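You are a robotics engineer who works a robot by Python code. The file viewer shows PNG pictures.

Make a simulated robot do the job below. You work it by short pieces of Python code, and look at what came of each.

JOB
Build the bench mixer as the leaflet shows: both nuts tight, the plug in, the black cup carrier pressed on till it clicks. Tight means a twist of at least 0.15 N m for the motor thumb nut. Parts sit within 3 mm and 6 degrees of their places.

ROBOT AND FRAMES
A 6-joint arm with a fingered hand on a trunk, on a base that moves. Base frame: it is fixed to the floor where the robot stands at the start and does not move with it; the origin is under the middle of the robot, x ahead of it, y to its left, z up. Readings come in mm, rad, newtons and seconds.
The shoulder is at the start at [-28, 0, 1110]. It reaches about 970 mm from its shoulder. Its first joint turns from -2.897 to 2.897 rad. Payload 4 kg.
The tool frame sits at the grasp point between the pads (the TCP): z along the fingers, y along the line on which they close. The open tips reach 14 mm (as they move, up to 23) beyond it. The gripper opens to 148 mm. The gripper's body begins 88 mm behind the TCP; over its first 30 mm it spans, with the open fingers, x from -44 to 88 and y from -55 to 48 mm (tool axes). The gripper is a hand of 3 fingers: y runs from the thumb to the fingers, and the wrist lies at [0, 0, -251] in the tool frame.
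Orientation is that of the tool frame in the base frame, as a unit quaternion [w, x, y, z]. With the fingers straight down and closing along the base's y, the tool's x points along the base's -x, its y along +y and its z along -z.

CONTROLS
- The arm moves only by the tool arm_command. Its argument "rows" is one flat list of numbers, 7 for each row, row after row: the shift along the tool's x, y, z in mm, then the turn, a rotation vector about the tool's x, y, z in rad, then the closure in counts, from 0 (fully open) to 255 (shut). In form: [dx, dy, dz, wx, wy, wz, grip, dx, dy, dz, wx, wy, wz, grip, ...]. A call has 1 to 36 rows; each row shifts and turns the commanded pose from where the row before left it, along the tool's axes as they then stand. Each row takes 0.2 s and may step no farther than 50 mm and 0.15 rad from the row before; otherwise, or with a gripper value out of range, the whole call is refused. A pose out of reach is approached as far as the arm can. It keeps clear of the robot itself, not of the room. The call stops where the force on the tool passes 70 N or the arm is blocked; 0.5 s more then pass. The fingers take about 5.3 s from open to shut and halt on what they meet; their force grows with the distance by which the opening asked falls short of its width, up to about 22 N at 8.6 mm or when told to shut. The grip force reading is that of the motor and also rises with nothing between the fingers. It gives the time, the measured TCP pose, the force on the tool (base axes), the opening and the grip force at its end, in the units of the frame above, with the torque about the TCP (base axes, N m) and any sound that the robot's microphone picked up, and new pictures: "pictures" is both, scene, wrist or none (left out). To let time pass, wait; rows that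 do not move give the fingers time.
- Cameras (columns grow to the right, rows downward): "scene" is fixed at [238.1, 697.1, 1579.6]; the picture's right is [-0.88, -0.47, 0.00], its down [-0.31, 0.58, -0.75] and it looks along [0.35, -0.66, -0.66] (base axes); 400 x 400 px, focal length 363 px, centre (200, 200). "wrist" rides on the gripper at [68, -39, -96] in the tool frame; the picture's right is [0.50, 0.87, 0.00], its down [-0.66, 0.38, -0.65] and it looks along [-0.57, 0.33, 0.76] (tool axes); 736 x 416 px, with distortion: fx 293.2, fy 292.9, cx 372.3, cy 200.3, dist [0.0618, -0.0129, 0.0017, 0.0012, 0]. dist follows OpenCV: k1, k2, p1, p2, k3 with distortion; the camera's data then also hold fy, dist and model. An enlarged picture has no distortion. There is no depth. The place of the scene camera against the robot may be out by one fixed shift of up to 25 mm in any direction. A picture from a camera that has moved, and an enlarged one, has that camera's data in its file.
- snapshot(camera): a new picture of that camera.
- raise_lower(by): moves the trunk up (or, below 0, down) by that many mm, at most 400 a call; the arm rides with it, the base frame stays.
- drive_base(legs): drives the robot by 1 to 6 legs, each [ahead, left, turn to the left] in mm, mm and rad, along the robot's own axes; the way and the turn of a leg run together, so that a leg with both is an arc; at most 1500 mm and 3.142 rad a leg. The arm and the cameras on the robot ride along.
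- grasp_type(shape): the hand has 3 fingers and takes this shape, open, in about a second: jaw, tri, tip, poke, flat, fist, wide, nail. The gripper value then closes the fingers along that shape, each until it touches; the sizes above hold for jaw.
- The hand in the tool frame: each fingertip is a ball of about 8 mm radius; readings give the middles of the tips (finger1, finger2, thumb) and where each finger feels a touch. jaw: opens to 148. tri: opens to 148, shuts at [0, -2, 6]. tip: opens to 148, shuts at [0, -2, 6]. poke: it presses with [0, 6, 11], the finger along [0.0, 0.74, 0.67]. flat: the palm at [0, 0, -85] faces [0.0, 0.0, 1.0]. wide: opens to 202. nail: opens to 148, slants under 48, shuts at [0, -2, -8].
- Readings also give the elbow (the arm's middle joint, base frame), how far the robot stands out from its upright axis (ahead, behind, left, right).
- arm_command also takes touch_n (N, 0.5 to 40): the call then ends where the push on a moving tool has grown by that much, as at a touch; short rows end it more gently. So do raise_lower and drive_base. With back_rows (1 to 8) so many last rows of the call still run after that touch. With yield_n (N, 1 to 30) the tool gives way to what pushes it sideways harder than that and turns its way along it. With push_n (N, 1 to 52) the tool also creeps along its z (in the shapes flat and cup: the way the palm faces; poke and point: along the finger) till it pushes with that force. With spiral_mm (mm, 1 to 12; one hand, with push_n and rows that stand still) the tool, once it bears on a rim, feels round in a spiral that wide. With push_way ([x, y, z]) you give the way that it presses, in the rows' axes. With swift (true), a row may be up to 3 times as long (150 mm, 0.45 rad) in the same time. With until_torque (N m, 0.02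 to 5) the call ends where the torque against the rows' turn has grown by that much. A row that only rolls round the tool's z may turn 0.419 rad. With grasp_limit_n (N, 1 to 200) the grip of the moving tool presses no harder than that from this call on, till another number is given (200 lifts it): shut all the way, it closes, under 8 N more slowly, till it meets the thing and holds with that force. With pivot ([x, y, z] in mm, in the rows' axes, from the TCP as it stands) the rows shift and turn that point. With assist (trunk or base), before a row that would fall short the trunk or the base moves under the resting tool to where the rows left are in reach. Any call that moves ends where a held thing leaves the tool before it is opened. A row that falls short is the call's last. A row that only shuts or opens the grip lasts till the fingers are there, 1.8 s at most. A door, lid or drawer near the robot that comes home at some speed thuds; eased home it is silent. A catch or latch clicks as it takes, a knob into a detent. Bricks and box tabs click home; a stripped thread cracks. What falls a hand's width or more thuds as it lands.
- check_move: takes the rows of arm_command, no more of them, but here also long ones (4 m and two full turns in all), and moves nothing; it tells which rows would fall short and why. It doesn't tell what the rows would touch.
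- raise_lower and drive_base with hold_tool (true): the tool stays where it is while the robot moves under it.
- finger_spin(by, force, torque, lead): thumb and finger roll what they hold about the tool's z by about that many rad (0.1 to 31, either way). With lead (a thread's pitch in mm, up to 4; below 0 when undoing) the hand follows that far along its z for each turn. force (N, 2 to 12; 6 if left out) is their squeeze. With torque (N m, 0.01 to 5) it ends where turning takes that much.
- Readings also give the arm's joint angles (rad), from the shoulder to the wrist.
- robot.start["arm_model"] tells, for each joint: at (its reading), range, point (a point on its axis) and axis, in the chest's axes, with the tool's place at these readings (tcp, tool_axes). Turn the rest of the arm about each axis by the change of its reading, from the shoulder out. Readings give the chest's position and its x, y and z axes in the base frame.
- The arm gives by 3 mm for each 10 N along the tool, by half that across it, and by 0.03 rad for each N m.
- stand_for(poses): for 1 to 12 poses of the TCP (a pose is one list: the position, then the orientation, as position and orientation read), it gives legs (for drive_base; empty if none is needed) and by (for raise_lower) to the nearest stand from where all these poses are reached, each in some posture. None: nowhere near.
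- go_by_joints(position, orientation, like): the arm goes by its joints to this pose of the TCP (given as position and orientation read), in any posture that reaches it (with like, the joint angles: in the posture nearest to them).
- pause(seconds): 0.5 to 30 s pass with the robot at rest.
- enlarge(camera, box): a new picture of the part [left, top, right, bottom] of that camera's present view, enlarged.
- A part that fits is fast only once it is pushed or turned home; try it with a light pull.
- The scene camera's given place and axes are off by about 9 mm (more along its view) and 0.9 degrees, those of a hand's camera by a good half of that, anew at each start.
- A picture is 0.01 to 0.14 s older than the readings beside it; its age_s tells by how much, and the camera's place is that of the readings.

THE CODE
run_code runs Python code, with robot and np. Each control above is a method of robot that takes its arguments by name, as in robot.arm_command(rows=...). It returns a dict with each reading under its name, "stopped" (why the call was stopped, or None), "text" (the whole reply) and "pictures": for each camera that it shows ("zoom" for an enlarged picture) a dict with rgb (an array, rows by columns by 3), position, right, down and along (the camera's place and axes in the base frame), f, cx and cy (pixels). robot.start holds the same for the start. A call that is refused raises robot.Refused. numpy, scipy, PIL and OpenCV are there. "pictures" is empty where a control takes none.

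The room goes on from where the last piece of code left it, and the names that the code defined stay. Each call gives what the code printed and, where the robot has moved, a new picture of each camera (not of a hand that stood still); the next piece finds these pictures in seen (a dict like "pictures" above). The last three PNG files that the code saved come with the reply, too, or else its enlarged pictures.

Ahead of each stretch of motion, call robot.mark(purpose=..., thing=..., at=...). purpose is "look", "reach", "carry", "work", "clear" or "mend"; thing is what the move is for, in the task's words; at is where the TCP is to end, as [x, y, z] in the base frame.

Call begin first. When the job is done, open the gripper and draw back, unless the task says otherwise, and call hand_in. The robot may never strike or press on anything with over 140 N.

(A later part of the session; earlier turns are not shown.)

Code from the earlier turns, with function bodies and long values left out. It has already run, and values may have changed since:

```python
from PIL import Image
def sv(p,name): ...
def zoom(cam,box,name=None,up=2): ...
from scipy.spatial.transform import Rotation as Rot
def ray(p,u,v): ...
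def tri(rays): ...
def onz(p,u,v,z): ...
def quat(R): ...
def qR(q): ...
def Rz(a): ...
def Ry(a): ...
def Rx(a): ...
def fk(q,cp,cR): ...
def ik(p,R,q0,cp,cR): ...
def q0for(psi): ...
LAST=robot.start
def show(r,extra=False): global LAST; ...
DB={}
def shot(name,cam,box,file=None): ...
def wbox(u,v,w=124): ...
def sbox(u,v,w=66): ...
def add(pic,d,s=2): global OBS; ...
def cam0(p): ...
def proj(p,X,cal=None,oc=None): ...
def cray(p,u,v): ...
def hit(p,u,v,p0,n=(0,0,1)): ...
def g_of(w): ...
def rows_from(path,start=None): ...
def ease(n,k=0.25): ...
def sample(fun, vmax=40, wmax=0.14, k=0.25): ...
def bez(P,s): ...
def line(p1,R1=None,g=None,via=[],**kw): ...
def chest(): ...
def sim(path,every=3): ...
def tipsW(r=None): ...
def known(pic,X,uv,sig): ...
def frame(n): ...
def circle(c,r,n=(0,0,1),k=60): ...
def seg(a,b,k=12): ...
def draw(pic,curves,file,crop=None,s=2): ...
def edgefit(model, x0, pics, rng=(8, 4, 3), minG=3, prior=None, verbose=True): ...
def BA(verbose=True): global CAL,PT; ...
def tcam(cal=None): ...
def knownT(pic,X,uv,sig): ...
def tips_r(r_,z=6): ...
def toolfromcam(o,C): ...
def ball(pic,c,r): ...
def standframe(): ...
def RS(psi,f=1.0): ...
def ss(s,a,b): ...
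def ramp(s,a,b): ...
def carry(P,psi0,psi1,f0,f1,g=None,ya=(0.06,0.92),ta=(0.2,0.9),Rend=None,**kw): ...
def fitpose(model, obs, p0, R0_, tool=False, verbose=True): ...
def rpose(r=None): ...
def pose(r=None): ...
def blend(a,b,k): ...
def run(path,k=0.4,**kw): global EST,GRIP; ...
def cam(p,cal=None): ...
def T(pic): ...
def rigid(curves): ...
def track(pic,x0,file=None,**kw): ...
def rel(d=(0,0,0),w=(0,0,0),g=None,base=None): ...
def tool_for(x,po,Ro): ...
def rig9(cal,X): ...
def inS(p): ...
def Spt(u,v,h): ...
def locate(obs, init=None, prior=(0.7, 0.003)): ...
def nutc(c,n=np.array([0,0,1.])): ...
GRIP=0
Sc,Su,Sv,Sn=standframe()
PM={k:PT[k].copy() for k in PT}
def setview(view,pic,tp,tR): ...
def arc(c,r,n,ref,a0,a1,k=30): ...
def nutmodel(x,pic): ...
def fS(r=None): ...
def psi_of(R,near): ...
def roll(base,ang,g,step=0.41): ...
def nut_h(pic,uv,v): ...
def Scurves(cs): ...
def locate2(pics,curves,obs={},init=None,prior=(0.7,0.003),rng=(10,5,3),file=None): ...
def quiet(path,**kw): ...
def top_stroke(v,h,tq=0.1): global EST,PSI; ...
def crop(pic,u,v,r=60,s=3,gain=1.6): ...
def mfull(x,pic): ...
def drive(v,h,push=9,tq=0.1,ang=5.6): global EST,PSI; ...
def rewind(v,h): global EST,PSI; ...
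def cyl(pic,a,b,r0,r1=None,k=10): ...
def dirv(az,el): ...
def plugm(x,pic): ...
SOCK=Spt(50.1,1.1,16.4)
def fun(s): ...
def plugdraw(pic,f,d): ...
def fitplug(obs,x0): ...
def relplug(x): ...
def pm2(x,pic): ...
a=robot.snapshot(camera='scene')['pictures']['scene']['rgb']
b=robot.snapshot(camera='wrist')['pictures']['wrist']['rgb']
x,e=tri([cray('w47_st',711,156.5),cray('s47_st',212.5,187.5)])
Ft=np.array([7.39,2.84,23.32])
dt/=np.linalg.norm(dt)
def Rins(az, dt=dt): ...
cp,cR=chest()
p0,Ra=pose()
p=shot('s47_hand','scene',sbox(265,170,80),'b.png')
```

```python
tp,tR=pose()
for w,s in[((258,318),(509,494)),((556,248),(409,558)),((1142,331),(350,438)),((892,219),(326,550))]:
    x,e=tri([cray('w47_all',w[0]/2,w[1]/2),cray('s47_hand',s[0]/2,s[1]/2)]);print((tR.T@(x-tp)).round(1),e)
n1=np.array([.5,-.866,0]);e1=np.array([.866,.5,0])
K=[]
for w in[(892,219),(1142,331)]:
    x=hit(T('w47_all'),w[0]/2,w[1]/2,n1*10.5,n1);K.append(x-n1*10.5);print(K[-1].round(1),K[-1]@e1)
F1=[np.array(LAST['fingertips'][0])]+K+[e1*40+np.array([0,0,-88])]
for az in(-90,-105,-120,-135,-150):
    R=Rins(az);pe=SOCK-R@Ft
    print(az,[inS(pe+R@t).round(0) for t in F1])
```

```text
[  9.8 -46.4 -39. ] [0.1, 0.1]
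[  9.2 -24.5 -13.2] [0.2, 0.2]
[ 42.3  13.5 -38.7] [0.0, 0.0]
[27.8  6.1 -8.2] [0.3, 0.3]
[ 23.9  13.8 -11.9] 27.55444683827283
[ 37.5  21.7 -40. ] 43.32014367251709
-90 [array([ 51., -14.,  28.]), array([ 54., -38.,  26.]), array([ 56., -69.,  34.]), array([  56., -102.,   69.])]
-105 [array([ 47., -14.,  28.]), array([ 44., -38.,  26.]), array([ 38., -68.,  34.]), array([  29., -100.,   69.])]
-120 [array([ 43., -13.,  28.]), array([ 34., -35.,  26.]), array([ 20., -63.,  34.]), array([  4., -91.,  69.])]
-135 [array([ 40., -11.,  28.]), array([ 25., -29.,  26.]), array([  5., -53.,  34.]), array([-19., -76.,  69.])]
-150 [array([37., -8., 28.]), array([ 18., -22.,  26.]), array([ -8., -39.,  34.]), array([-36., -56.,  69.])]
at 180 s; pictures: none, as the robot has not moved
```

```python
Tt=Ft+8.7*dt
R1=Rins(-122);p0,Ra=pose();t0=p0+Ra@Tt;t1=SOCK+11*Sn
w=Rot.from_matrix(Ra.T@R1).as_rotvec()
def fun(s):
    R=Ra@Rot.from_rotvec(w*ss(s,0.03,0.95)).as_matrix()
    t=bez([t0,t0+np.array([0,8,45.]),t1+28*Sn-20*Sv,t1],s)
    return t-R@Tt,R,GRIP
path=sample(fun,vmax=20,wmax=0.13)
print(len(path));sim(path,3)
for p,R,g in path[::2]:
    print([inS(p+R@t).round(0) for t in [Tt]+F1[:3]],min((p+R@t)[2] for t in [Tt,Ft-36*dt]+F1).round(0))
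print(robot.check_move(rows=rows_from(path))['text'])
```

```text
24
0 [478. -80. 895.] [ 0.29  0.44  0.    2.27  1.03  0.89 -1.74] 0.0 0.3 0.01
3 [477. -70. 914.] [ 0.27  0.39  0.    2.29  1.03  0.9  -1.5 ] 0.0 0.28 0.1
6 [476. -56. 927.] [ 0.24  0.34  0.    2.31  1.06  0.9  -1.1 ] 0.0 0.25 0.14
9 [477. -41. 938.] [ 0.2   0.29  0.    2.34  1.1   0.88 -0.69] 0.0 0.23 0.14
12 [479. -24. 947.] [ 0.15  0.26  0.    2.35  1.12  0.85 -0.27] 0.0 0.21 0.14
15 [484.  -6. 955.] [0.09 0.23 0.   2.35 1.14 0.82 0.18] 0.0 0.22 0.15
18 [492.  14. 961.] [0.02 0.21 0.   2.33 1.14 0.78 0.64] 0.0 0.24 0.16
21 [503.  33. 961.] [-0.04  0.23  0.    2.29  1.14  0.75  0.99] 0.0 0.28 0.09
23 [509.  42. 956.] [-0.07  0.25  0.    2.27  1.16  0.73  1.03] 0.0 0.3 0.01
[array([116., -99.,  19.]), array([ 106., -120.,   32.]), array([  92., -117.,   50.]), array([  73., -124.,   76.])] 882.0
[array([107., -93.,  30.]), array([  97., -114.,   42.]), array([  81., -111.,   60.]), array([  62., -118.,   84.])] 896.0
[array([ 98., -85.,  36.]), array([  90., -106.,   49.]), array([  72., -104.,   64.]), array([  50., -112.,   87.])] 907.0
[array([ 91., -77.,  41.]), array([ 83., -97.,  54.]), array([ 63., -97.,  66.]), array([  39., -107.,   86.])] 915.0
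[array([ 84., -68.,  43.]), array([ 78., -88.,  58.]), array([ 56., -91.,  67.]), array([  31., -102.,   84.])] 921.0
[array([ 78., -60.,  45.]), array([ 73., -79.,  61.]), array([ 50., -85.,  67.]), array([ 25., -99.,  81.])] 925.0
[array([ 73., -51.,  46.]), array([ 68., -70.,  63.]), array([ 46., -79.,  66.]), array([ 21., -96.,  77.])] 929.0
[array([ 68., -42.,  46.]), array([ 62., -60.,  64.]), array([ 42., -72.,  64.]), array([ 19., -92.,  74.])] 932.0
[array([ 63., -33.,  45.]), array([ 57., -50.,  64.]), array([ 39., -65.,  63.]), array([ 18., -88.,  71.])] 935.0
[array([ 58., -23.,  43.]), array([ 52., -38.,  63.]), array([ 37., -57.,  60.]), array([ 18., -82.,  68.])] 936.0
[array([ 53., -13.,  39.]), array([ 47., -27.,  59.]), array([ 35., -47.,  57.]), array([ 19., -74.,  64.])] 935.0
[array([50., -2., 31.]), array([ 43., -16.,  52.]), array([ 33., -37.,  49.]), array([ 18., -65.,  57.])] 930.0
every row is in reach
fingertips at the last pose, as now bent (base frame): [[515.0, 39.0, 949.0], [497.0, 42.0, 948.0], [514.0, 54.0, 960.0]]
at 180 s; pictures: scene, wrist
```

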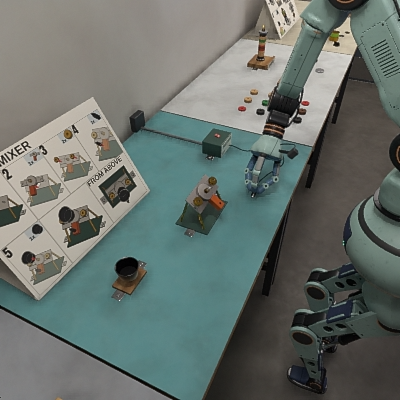

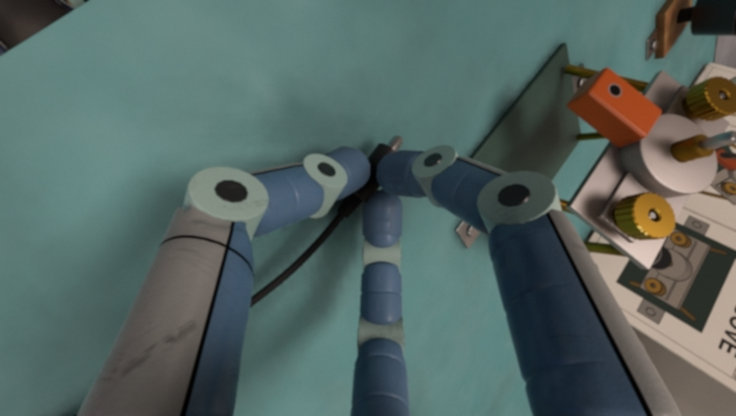

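```python
robot.mark(purpose='carry',thing='plug',at=[float(v) for v in (SOCK-R1@Ft)])
r=run(path)
shot('w48_z','wrist',wbox(390,155,150),'a.png')
shot('s48_plug','scene',sbox(212,188),'b.png')
shot('w48_all','wrist',[150,0,720,322],'c.png');
```

```text
time_s: 185.2
position: [510.3, 42.1, 955.2]
orientation: [-0.329, 0.927, -0.177, -0.027]
wrist_force: [-0.7, -1.8, -0.2]
torque: [0.0, 0.01, 0.01]
gripper_width: 12.2
grasp_force: 2.9
fingertips: [[8.6, 4.7, 3.9], [-9.9, 9.6, 5.1], [0.7, -13.7, 4.3]]
touch: [-, [-9.8, 2.0, 6.5], [-3.8, -8.0, 7.6]]
joint angles: [-0.072, 0.251, 0.0, 2.269, 1.161, 0.723, 1.018]
joints allow a turn about the tool's z of: [1.92, -4.014]
stopped: None
err [ 1.5  0.4 -0.5] [-5.5 -7.9 -0.7]
at 186 s; pictures: scene, wrist, a.png, b.png, c.png
```

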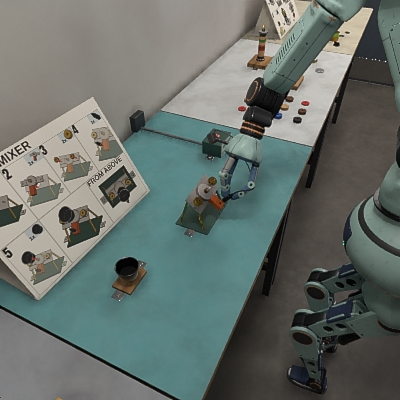

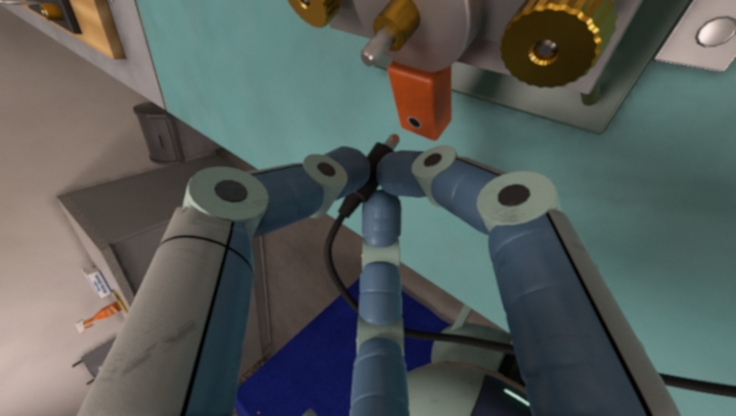

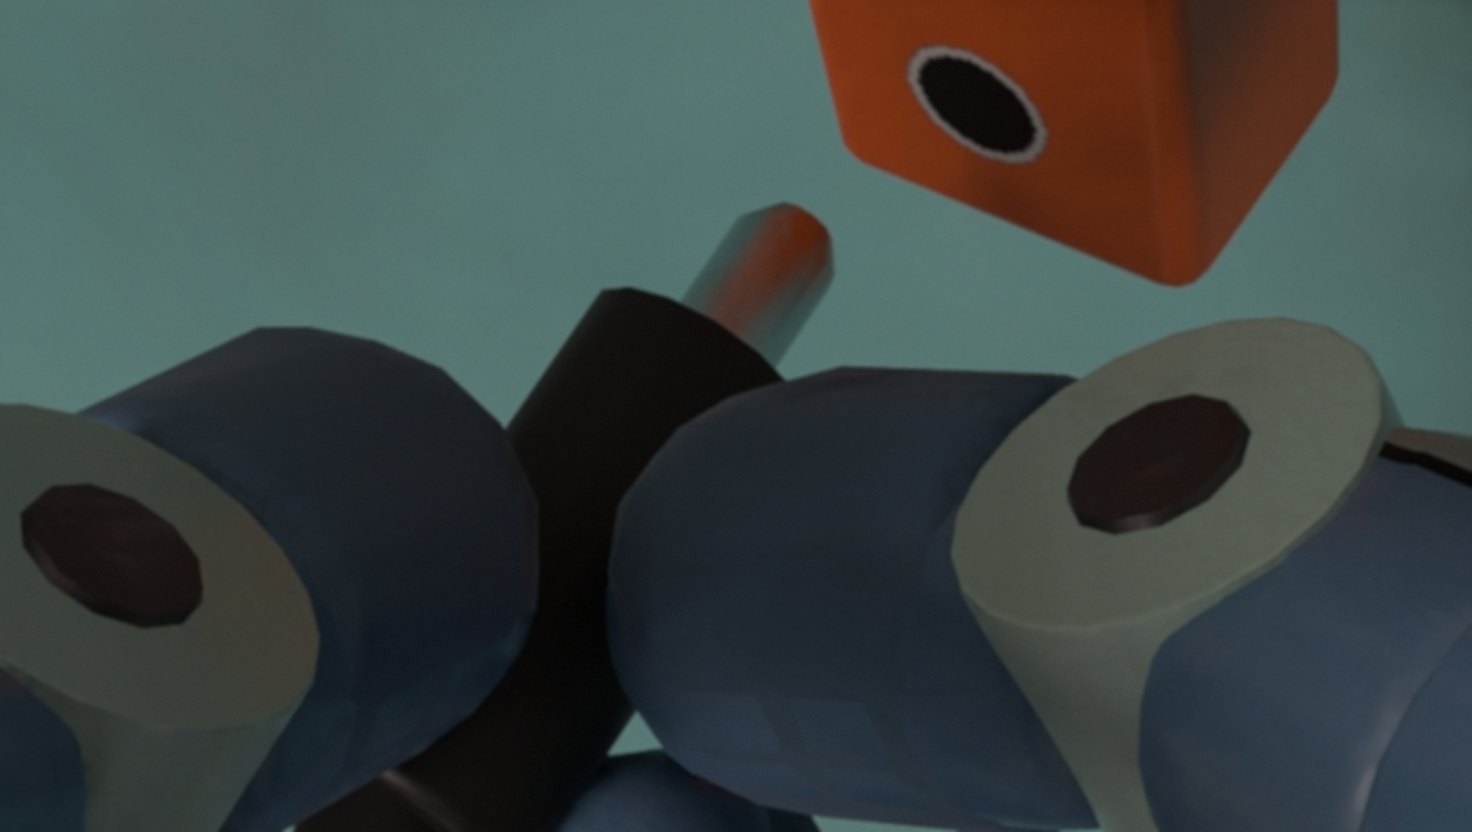

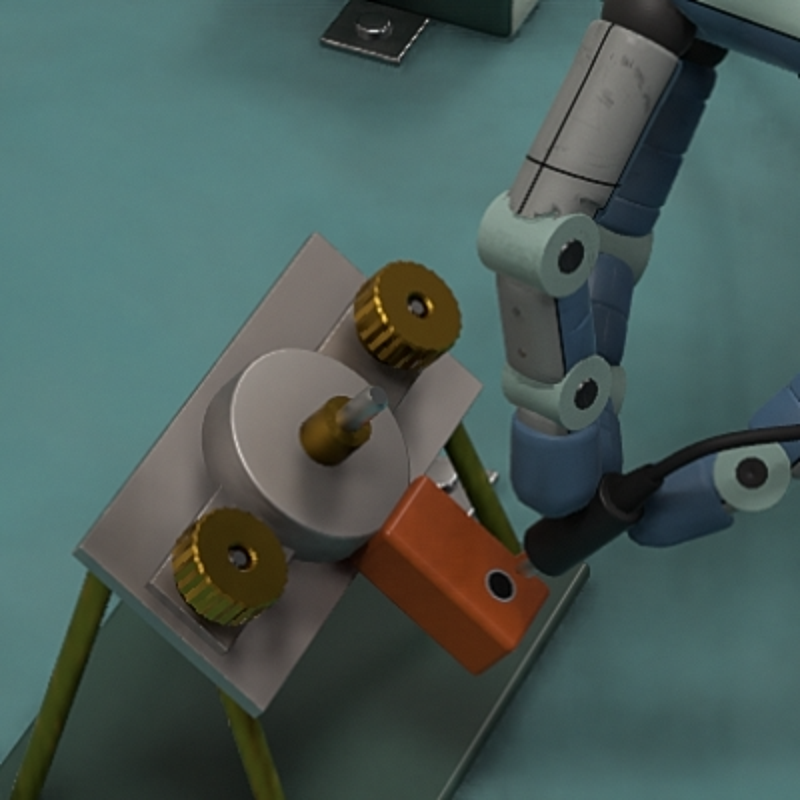

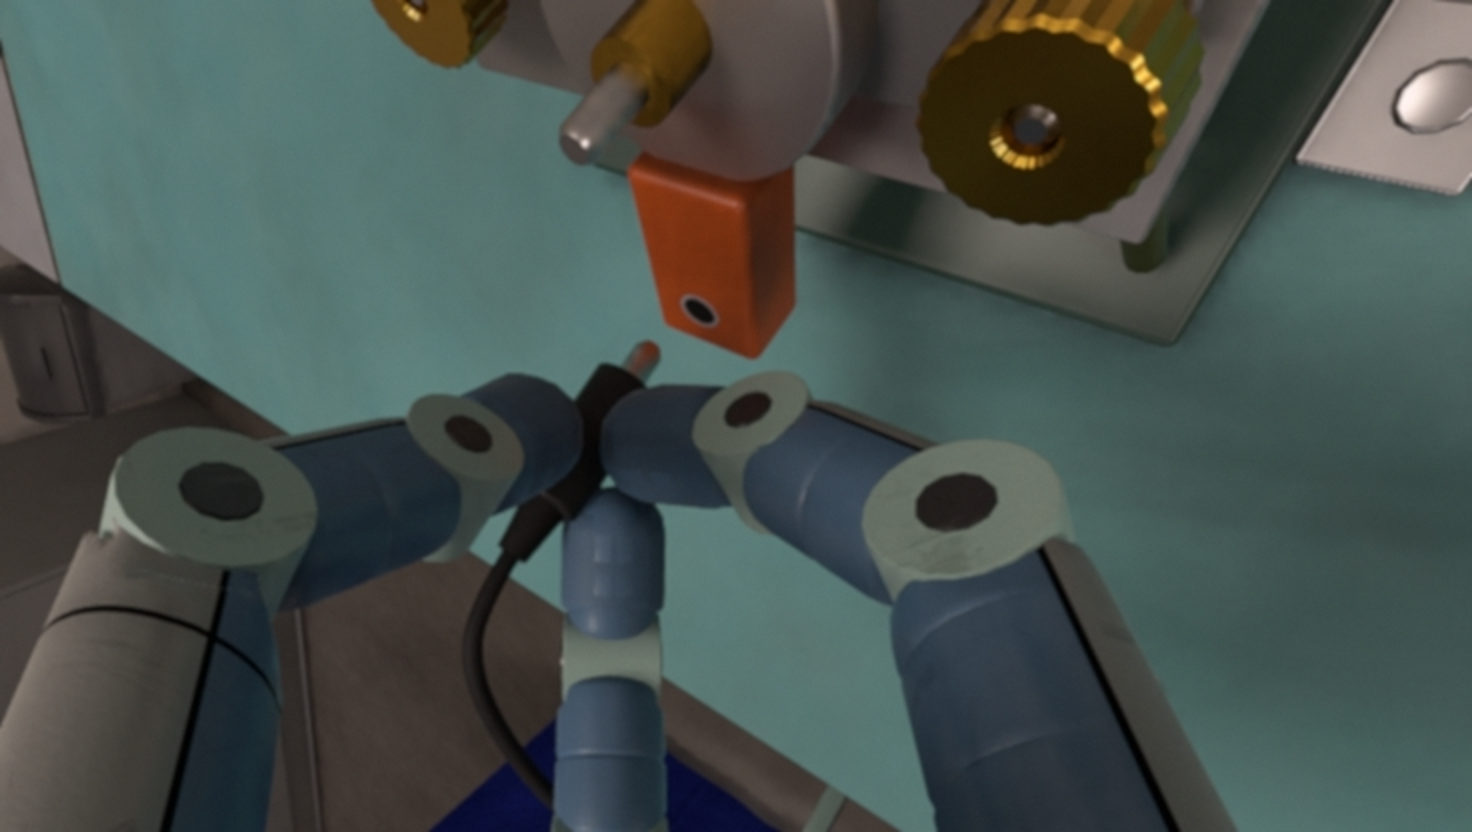

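```python
PM['shaftS']=Spt(0.8,1.05,33.6);SOCK=Spt(50.1,1.0,16.35);PM['sockS']=SOCK
tp,tR=locate({'w48_all':{'sockS':(699,310),'shaftS':(577,145),'studRtip':(1034,128),'boltR':(1448,96),'plateBR':(1146,241)},'w48_z':{'sockS':(977,104)}})
setview('w48','w48_z',tp,tR);EST=(tp,tR)
shot('s48_z','scene',sbox(226,198,30))
f=tp+tR@Ft;d=tR@dt
draw('w48_z',plugdraw('w48_z',f,d)+[circle(SOCK,3,Sn)],'a.png')
draw('s48_z',plugdraw('s48_z',f,d)+[circle(SOCK,3,Sn)],'b.png')
im=DB['s48_z']['rgb'];Image.fromarray((255*(im/255.)**(1/1.7)).astype(np.uint8)).resize((800,800),Image.BICUBIC).save('c.png')
```

```text
loc [-0.29  1.22  0.36] [ 0.7 -1.8 -0.5] [ 0.4  0.2 -1.5  0.3  1.5 -0.5 -0.5 -0.8 -0.4  2.1  1.1 -2.3 -0.4  1.7  0.5  0.2 -0.6 -0.2]
at 188 s; pictures: a.png, b.png, c.png
```

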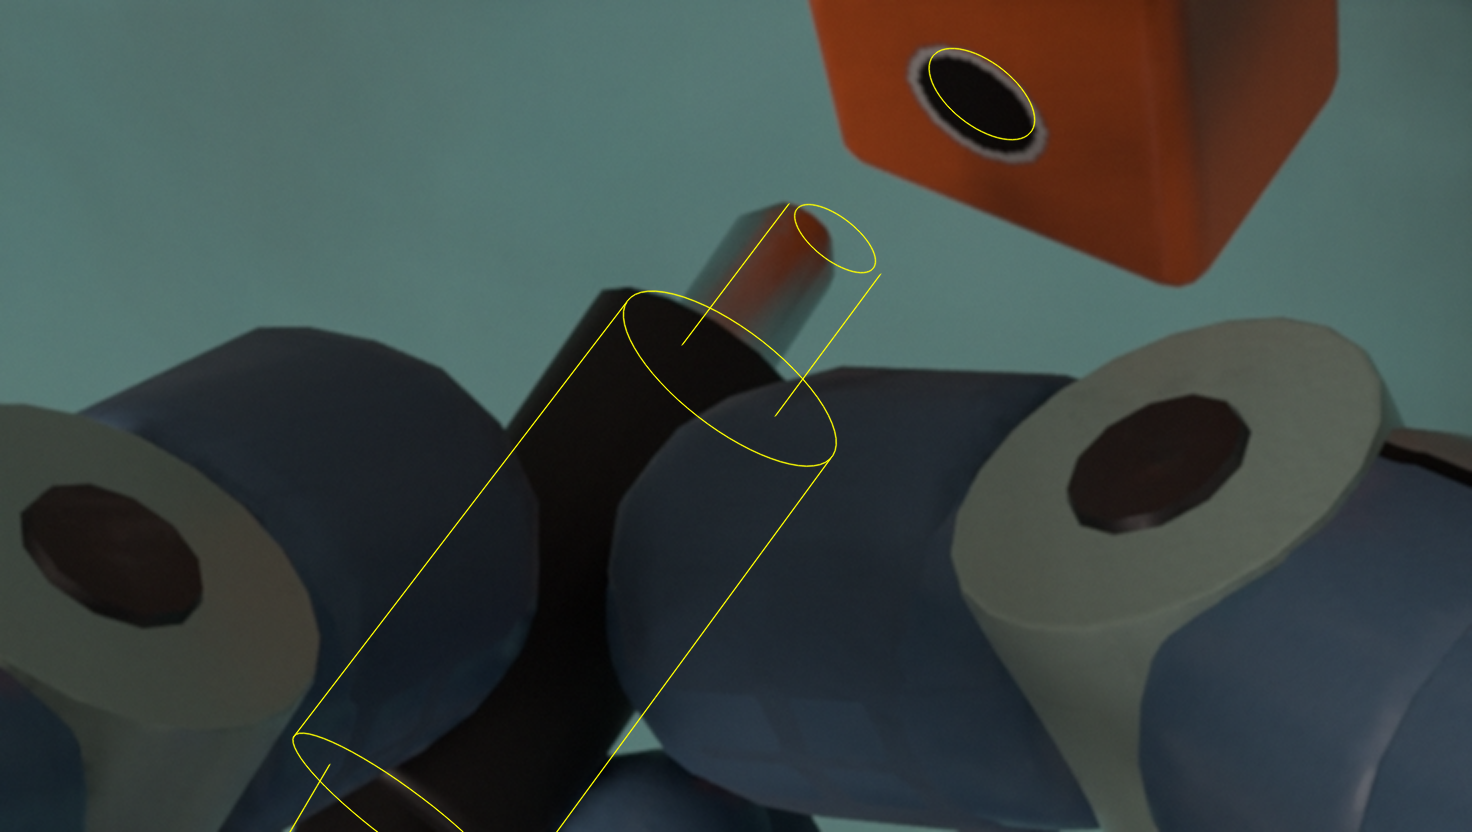

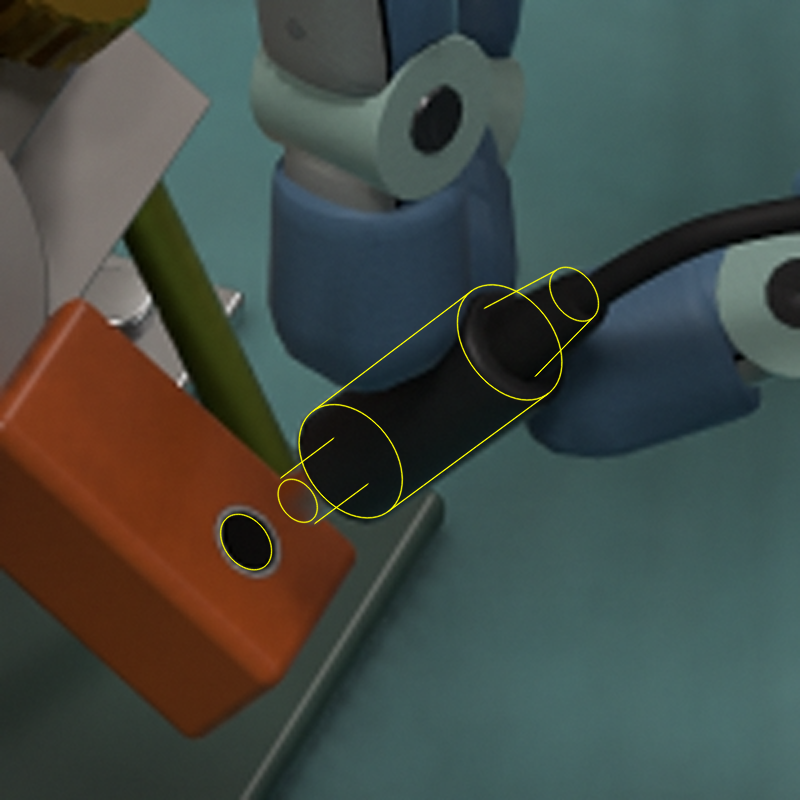

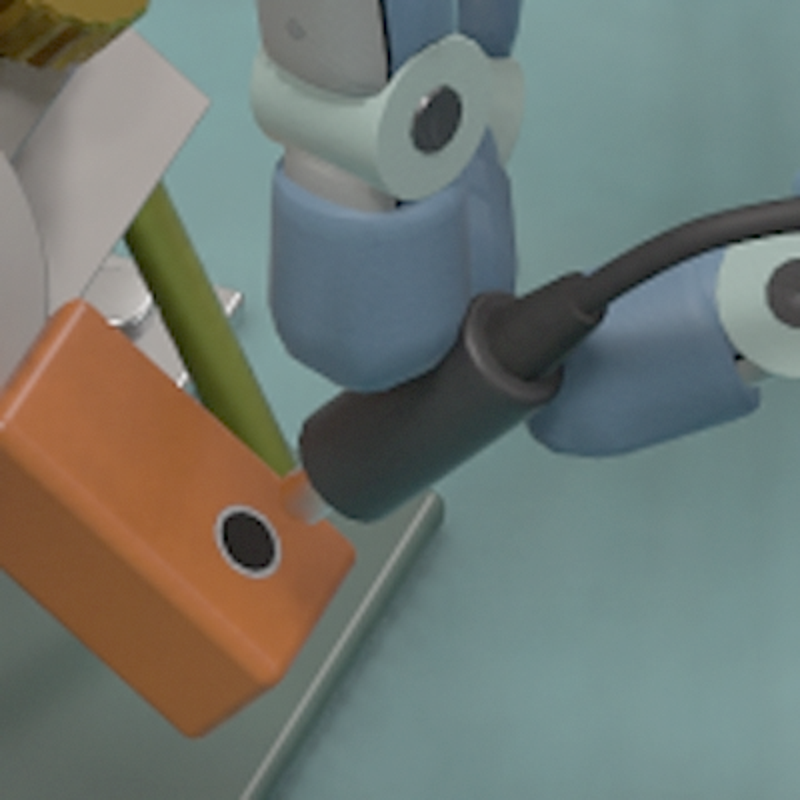

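```python
sk,e=tri([cray('w48_z',977.5/2,104/2),cray('s48_z',248/2,542/2)]);print(inS(sk),e)
shot('w48_z2','wrist',wbox(375,172,190))
def dS(a,b):
    d=-Sn+a*Su+b*Sv;return d/np.linalg.norm(d)
def pm3(x,pic):
    f=Spt(*x[:3]);d=dS(x[3],x[4]);ref=cam(DB[pic])[0]-f
    if DB[pic]['cam']=='scene':
        cs=[arc(f-0.3*d,5.9,d,-ref,-80,80,20)] if False else []
        side=lambda c,m:proj(pic,c[0])[1]>proj(pic,m)[1]
        cs+=[c for c in cyl(pic,f-1*d,f-20*d,6.03,k=20) if side(c,f-d)]
        cs+=[arc(f-0.3*d,5.9,d,ref,-85,85,24)]
        cs+=cyl(pic,f-32*d,f-35.5*d,3.3,2.85)
    else:
        cs=cyl(pic,f+4*d,f+7*d,2.75,k=6)+[arc(f-0.3*d,5.9,d,ref,-70,40,20),arc(f+8.5*d,2.0,d,ref,-60,60,8)]
        cs+=[c for c in cyl(pic,f-1*d,f-7*d,6.03) if proj(pic,c[0])[0]<proj(pic,f-d)[0]]
        cs+=[c for c in cyl(pic,f-15.5*d,f-17*d,6.03,k=5) if proj(pic,c[0])[0]>proj(pic,f-16*d)[0]]
        cs+=cyl(pic,f-31*d,f-35.5*d,3.4,2.85)
    return cs
x0=np.r_[inS(f)+np.array([-0.3,1.2,0]),-0.03,0.04]
x48=edgefit(pm3,x0,['w48_z','w48_z2','s48_z'],rng=(10,6,4,3))
f=Spt(*x48[:3]);d=dS(*x48[3:])
print('tip',inS(f+8.7*d),'sock',inS(sk),'angle',np.degrees(np.arccos(-d@Sn)))
print('in tool',tR.T@(f-tp),tR.T@d)
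draw('w48_z2',plugdraw('w48_z2',f,d)+[circle(sk,3.3,Sn)]+[(c,(255,0,0)) for c in pm3(x48,'w48_z2')],'a.png')
draw('s48_z',plugdraw('s48_z',f,d)+[circle(sk,3.3,Sn)]+[(c,(255,0,0)) for c in pm3(x48,'s48_z')],'b.png')
```

```text
[50.259  1.047 16.7  ] [0.1, 0.1]
fit [49.453  3.806 35.956 -0.029  0.029] n 188 med 0.8 inl 0.57
tip [49.202  4.056 27.263] sock [50.259  1.047 16.7  ] angle 2.3361556540291937
in tool [ 7.017  1.757 24.118] [0.686 0.235 0.689]
at 191 s; pictures: a.png, b.png
```

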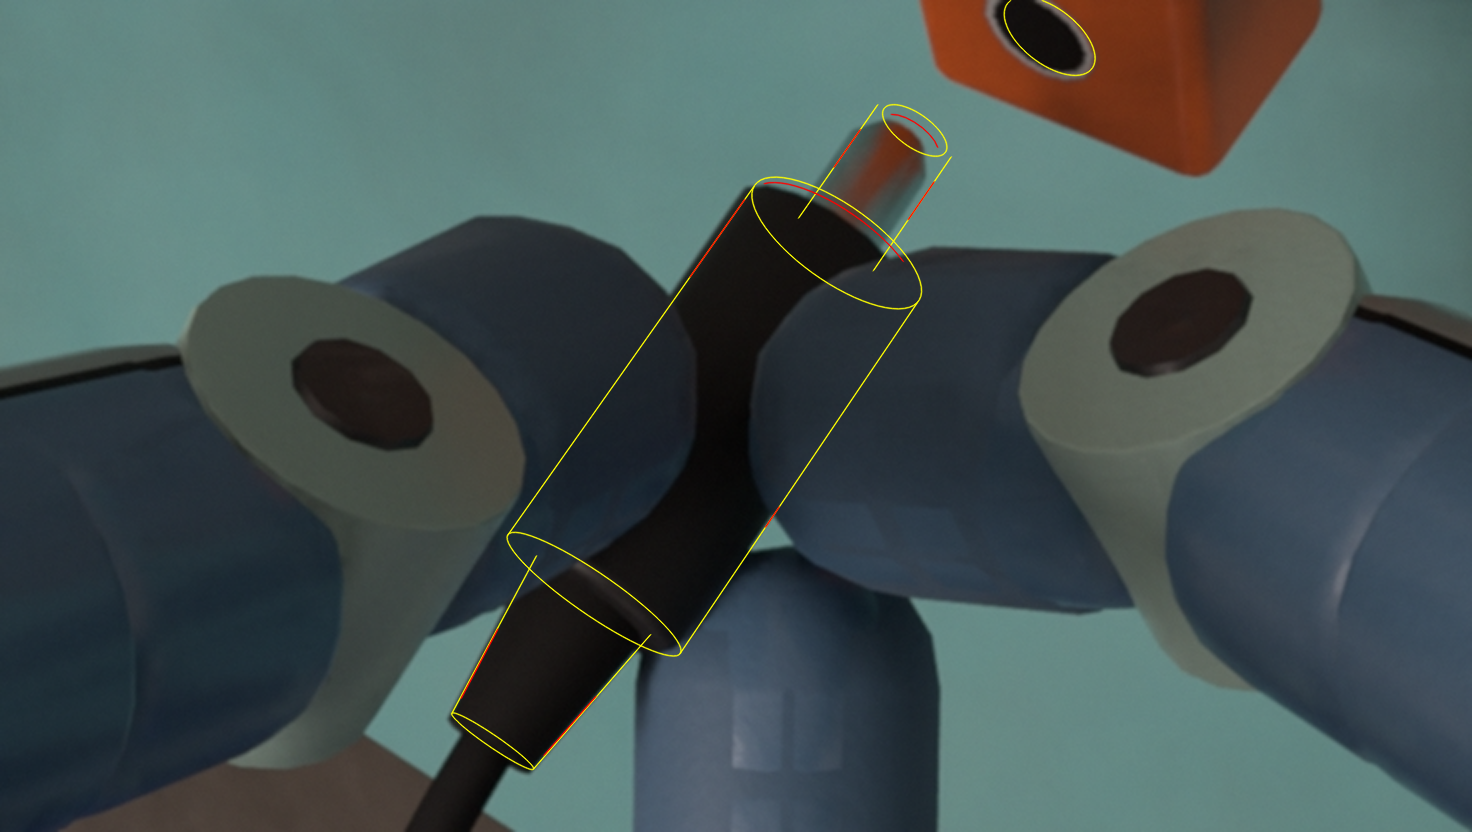

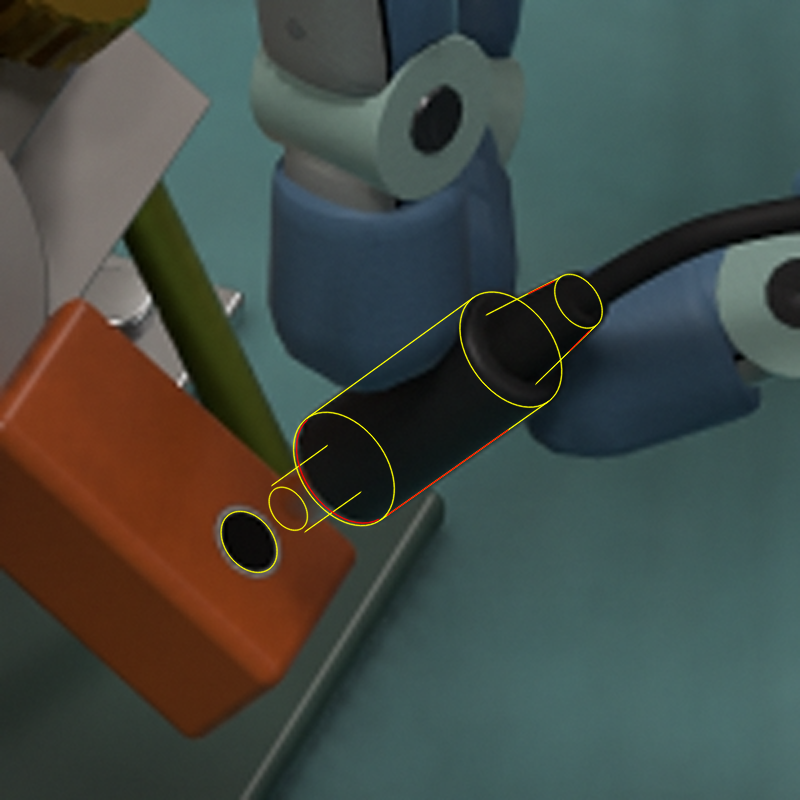

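```python
for k in['w48_z','w48_z2','w48_all']: print(DB[k]['position'],DB[k]['along'],DB[k]['f'],DB[k]['cx'],DB[k]['cy'])
_cam0=cam
def cam(p,cal=None):
    if 'oc' in p and p['cam']!='tool': return p['oc']
    return _cam0(p,cal)
def fixview(view,tp,tR):
    mo,mC=tcam()
    for k,p in DB.items():
        if k.split('_')[0]==view: p['oc']=(tp+tR@mo,tR@mC)
fixview('w48',tp,tR)
def sm(x,pic): return [circle(Spt(*x[:3]),x[3],Sn,40)]
xs=edgefit(sm,np.r_[inS(sk),3.3],['w48_z','s48_z'],rng=(3,2,2));sk=Spt(*xs[:3])
x48=edgefit(pm3,x48+np.array([0,0,0.6,0,0]),['w48_z','w48_z2','s48_z'],rng=(6,4,3,2))
f=Spt(*x48[:3]);d=dS(*x48[3:])
print('tip',inS(f+8.7*d),'sock',inS(sk),'angle',np.degrees(np.arccos(-d@Sn)))
print('in tool',tR.T@(f-tp),tR.T@d)
draw('w48_z2',plugdraw('w48_z2',f,d)+[circle(sk,3.3,Sn)]+[(c,(255,0,0)) for c in pm3(x48,'w48_z2')],'a.png')
draw('s48_z',plugdraw('s48_z',f,d)+[circle(sk,3.3,Sn)]+[(c,(255,0,0)) for c in pm3(x48,'s48_z')],'b.png')
```

```text
[ 579.2   -9.9 1043.5] [-0.591  0.41  -0.695] 1446.2 282.1 430.6
[ 578.7  -10.3 1043.8] [-0.59   0.41  -0.695] 1130.8 358.1 316.6
[ 578.8  -10.3 1043.8] [-0.59   0.411 -0.695] 386.3 294.5 257.8
fit [50.322  1.033 16.836  3.199] n 82 med 0.51 inl 0.98
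fit [49.462  3.784 35.955 -0.031  0.038] n 192 med 0.44 inl 0.91
tip [49.193  4.113 27.266] sock [50.322  1.033 16.836] angle 2.8034079212844194
in tool [ 7.019  1.778 24.109] [0.684 0.227 0.694]
at 191 s; pictures: a.png, b.png
```

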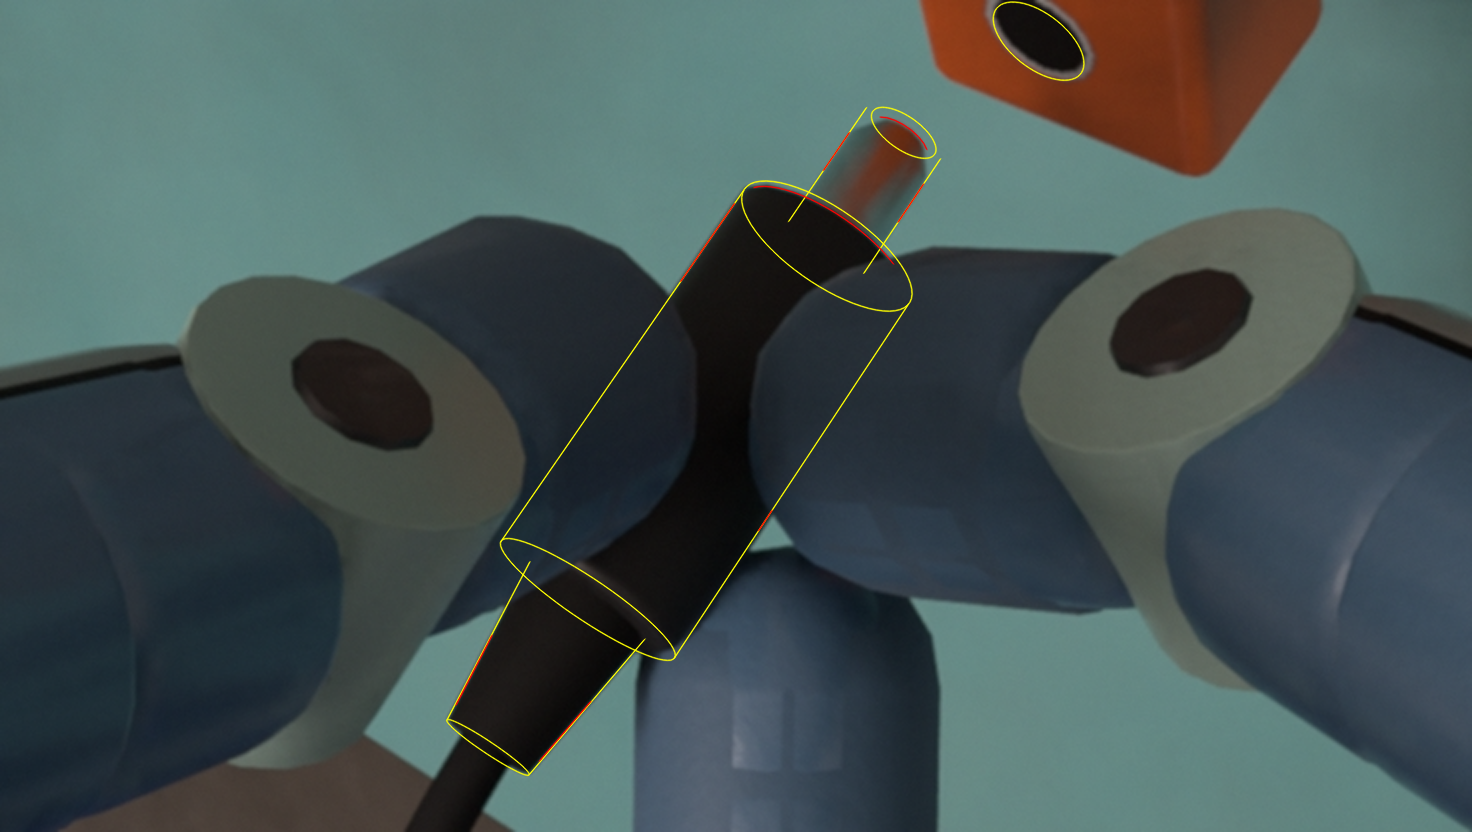

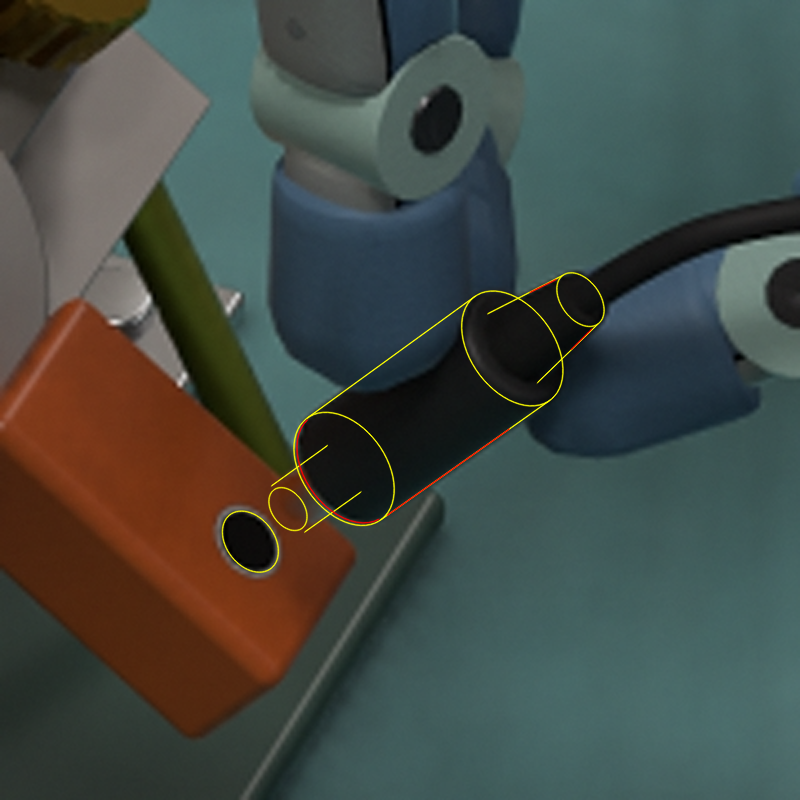

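```python
Ft=tR.T@(f-tp);dt=tR.T@d;Tt=Ft+8.7*dt;SOCK=sk.copy();PM['sockS']=SOCK
def align(R,a,b):
    a=R@a;w=np.cross(a,b);return Rot.from_rotvec(w/np.linalg.norm(w)*np.arcsin(np.linalg.norm(w))).as_matrix()@R
R1=align(tR,dt,-Sn);p1=SOCK+1.8*Sn-R1@Tt
path=line(p1,R1,via=[p1+4*Sn],vmax=3.5)
print(len(path));r=run(path,k=0.1)
def look(n,obs_wait=True):
    shot(f'w{n}_z','wrist',wbox(385,160,190));shot(f's{n}_z','scene',sbox(223,200,30));fixview(f'w{n}',*pose())
look(49)
tp,tR=pose();f=tp+tR@Ft;d=tR@dt
draw('w49_z',plugdraw('w49_z',f,d)+[circle(sk,3.3,Sn)],'a.png')
draw('s49_z',plugdraw('s49_z',f,d)+[circle(sk,3.3,Sn)],'b.png')
u=proj('w49_z',SOCK)*2;v=proj('s49_z',SOCK)*2
Image.fromarray(np.hstack([crop('w49_z',*u,r=110),crop('s49_z',*v,r=110)])).save('c.png')
```

```text
3
time_s: 193.9
position: [513.4, 40.4, 949.0]
orientation: [-0.314, 0.928, -0.197, -0.037]
wrist_force: [-0.3, -0.2, 0.2]
torque: [0.0, 0.05, -0.01]
gripper_width: 12.2
grasp_force: 3.3
fingertips: [[8.6, 4.7, 3.9], [-9.9, 9.6, 5.1], [0.7, -13.7, 4.3]]
touch: [-, [-9.7, 1.9, 5.7], [-3.1, -8.3, 6.8]]
joint angles: [-0.08, 0.267, 0.0, 2.246, 1.117, 0.705, 1.105]
joints allow a turn about the tool's z of: [1.92, -4.014]
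stopped: None
err [-0.5 -0.9  0. ] [ 1.6  4.  -7.2]
at 194 s; pictures: scene, wrist, a.png, b.png, c.png
```

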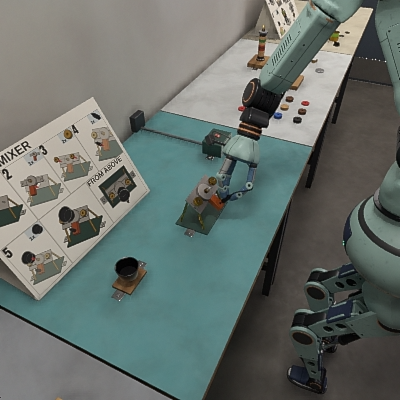

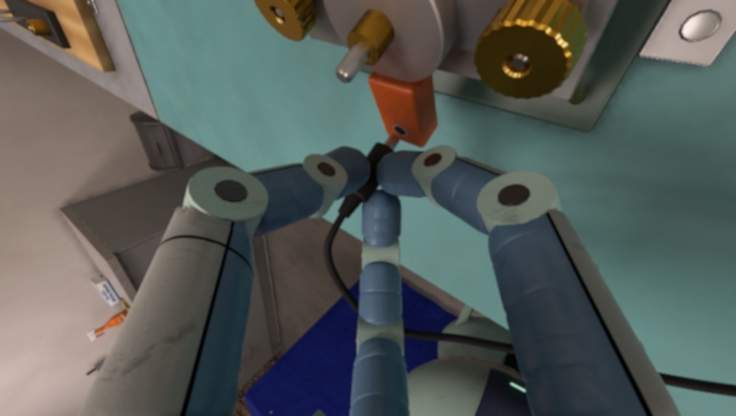

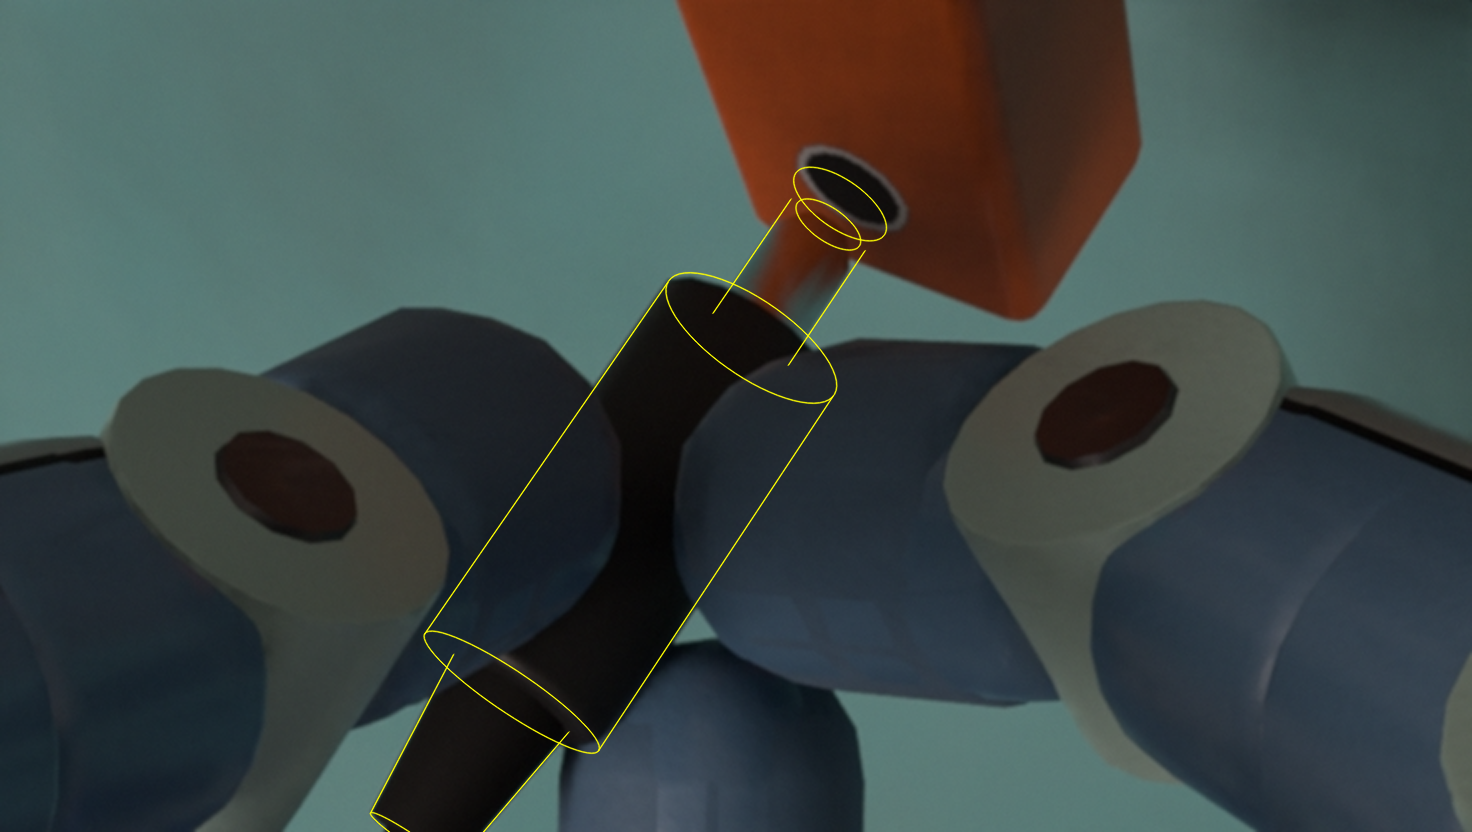

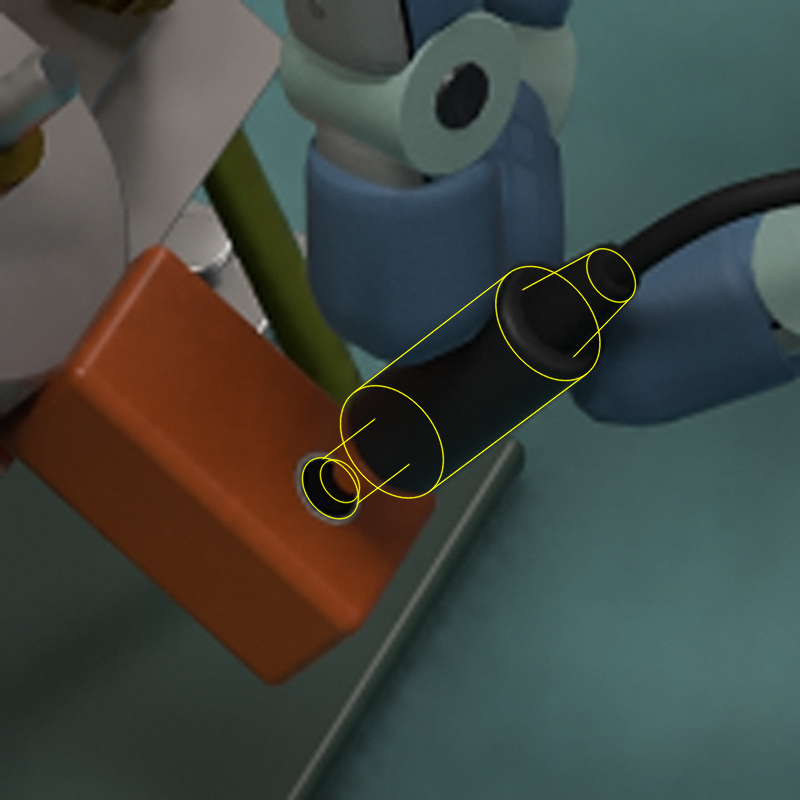

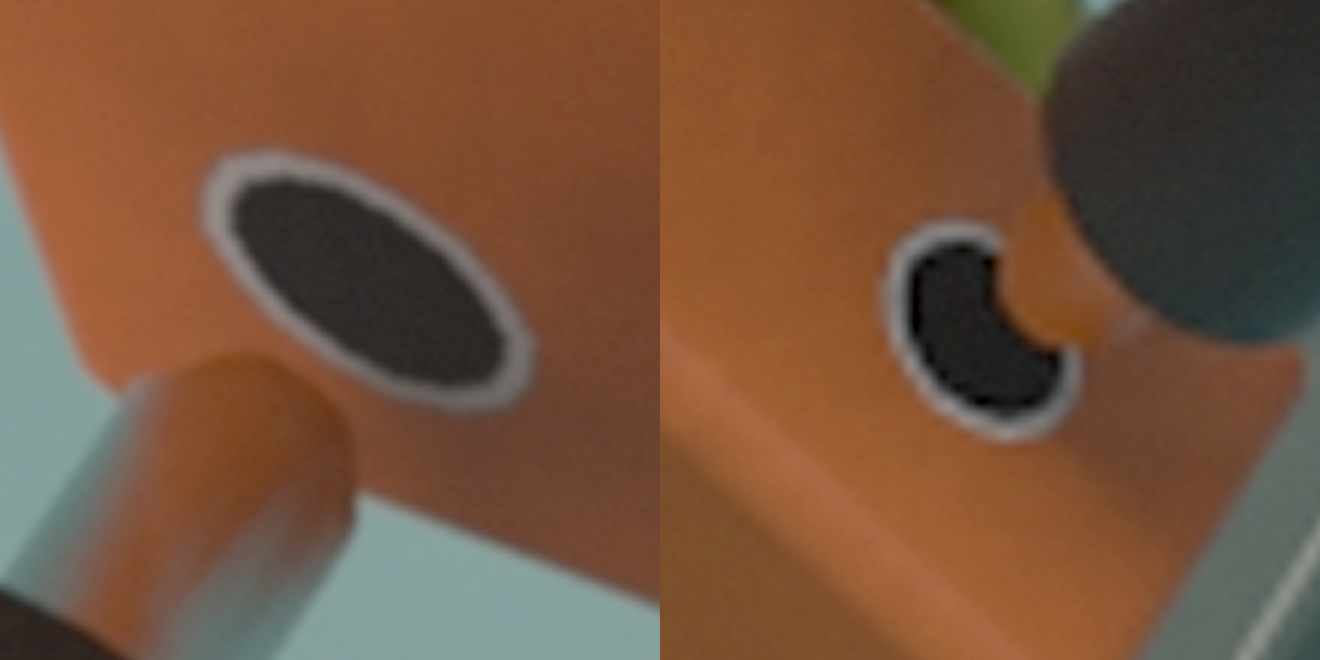

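```python
tp,tR=locate({'w49_z':{'sockS':(853,187.5)}});EST=(tp,tR);fixview('w49',tp,tR)
def sm2(x,pic):
    c=Spt(*x[:3])
    if DB[pic]['cam']=='scene': return [arc(c,3.2,Sn,cam(DB[pic])[0]-c,-115,115,30)]
    return [circle(c,3.2,Sn,40)]
xs=edgefit(sm2,inS(SOCK),['w49_z','s49_z'],rng=(3,2,2));sk=Spt(*xs)
f=tp+tR@Ft
x49=edgefit(pm3,np.r_[inS(f),0,0],['w49_z','s49_z'],rng=(5,3,2))
f=Spt(*x49[:3]);d=dS(*x49[3:])
print('tip',inS(f+8.7*d),'sock',inS(sk),'angle',np.degrees(np.arccos(-d@Sn)))
print('in tool',tR.T@(f-tp),tR.T@d)
```

```text
loc [-1.01  0.31  0.53] [0.2 0.2 0.2] [-0.3  0.3 -1.4  0.4  0.8  0.1  0.1  0.1]
fit [50.269  0.993 16.866] n 71 med 0.5 inl 0.9
fit [50.534  1.207 28.63   0.01   0.008] n 133 med 0.26 inl 0.92
tip [50.622  1.276 19.931] sock [50.269  0.993 16.866] angle 0.7379787784668436
in tool [ 7.099  1.565 23.753] [0.675 0.227 0.702]
at 194 s; pictures: none, as the robot has not moved
```

```python
Ft=tR.T@(f-tp);dt=tR.T@d;Tt=Ft+8.7*dt
R1=align(tR,dt,-Sn)
robot.mark(purpose='work',thing='plug',at=[float(v) for v in (sk-R1@Ft)])
path=[(sk+h*Sn-R1@Tt,R1,GRIP) for h in np.arange(1.8,-8.8,-0.95)]
r=quiet(path,touch_n=3);print(r['text'])
look(50)
for k,fn in(('w50_z','a.png'),('s50_z','b.png')):
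    im=DB[k]['rgb'];Image.fromarray((255*(im/255.)**(1/1.4)).astype(np.uint8)).resize((im.shape[1]*2,im.shape[0]*2),Image.BICUBIC).save(fn)
```

```text
t 196.9 S [ 43.7 -10.   38.9] J7 1.07 w 11.5 gf 2.7 [ 0.5 -0.9  0. ] [-0.006  0.01   0.008] ['touch: [-, [-9.8, -0.1, 10.0], [-4.6, -7.1, 8.6]]']
time_s: 196.9
position: [520.0, 41.0, 940.6]
orientation: [-0.312, 0.93, -0.194, -0.029]
wrist_force: [-0.4, -0.9, -0.3]
torque: [0.0, 0.01, 0.01]
gripper_width: 11.5
grasp_force: 2.7
shape: tip
fingertips: [[8.6, 4.7, 3.9], [-9.7, 6.7, 4.7], [-0.3, -11.1, 5.3]]
touch: [-, [-9.8, -0.1, 10.0], [-4.6, -7.1, 8.6]]
joint angles: [-0.086, 0.293, 0.0, 2.236, 1.143, 0.681, 1.07]
elbow: [313.3, -127.6, 1434.5]
joints allow a turn about the tool's z of: [1.92, -4.014]
trunk travel left (down, up): [-261.0, 56.0]
robot x, y, heading: [151.0, -138.0, -0.002]
stands out: [469.0, 287.0, 348.0, 260.0]
chest position: [92.8, -139.4, 1114.5]
chest axes: [[0.9894, 0.0, -0.1454], [0.0, 1.0, 0.0001], [0.1454, -0.0001, 0.9894]]
at 197 s; pictures: scene, wrist, a.png, b.png
```

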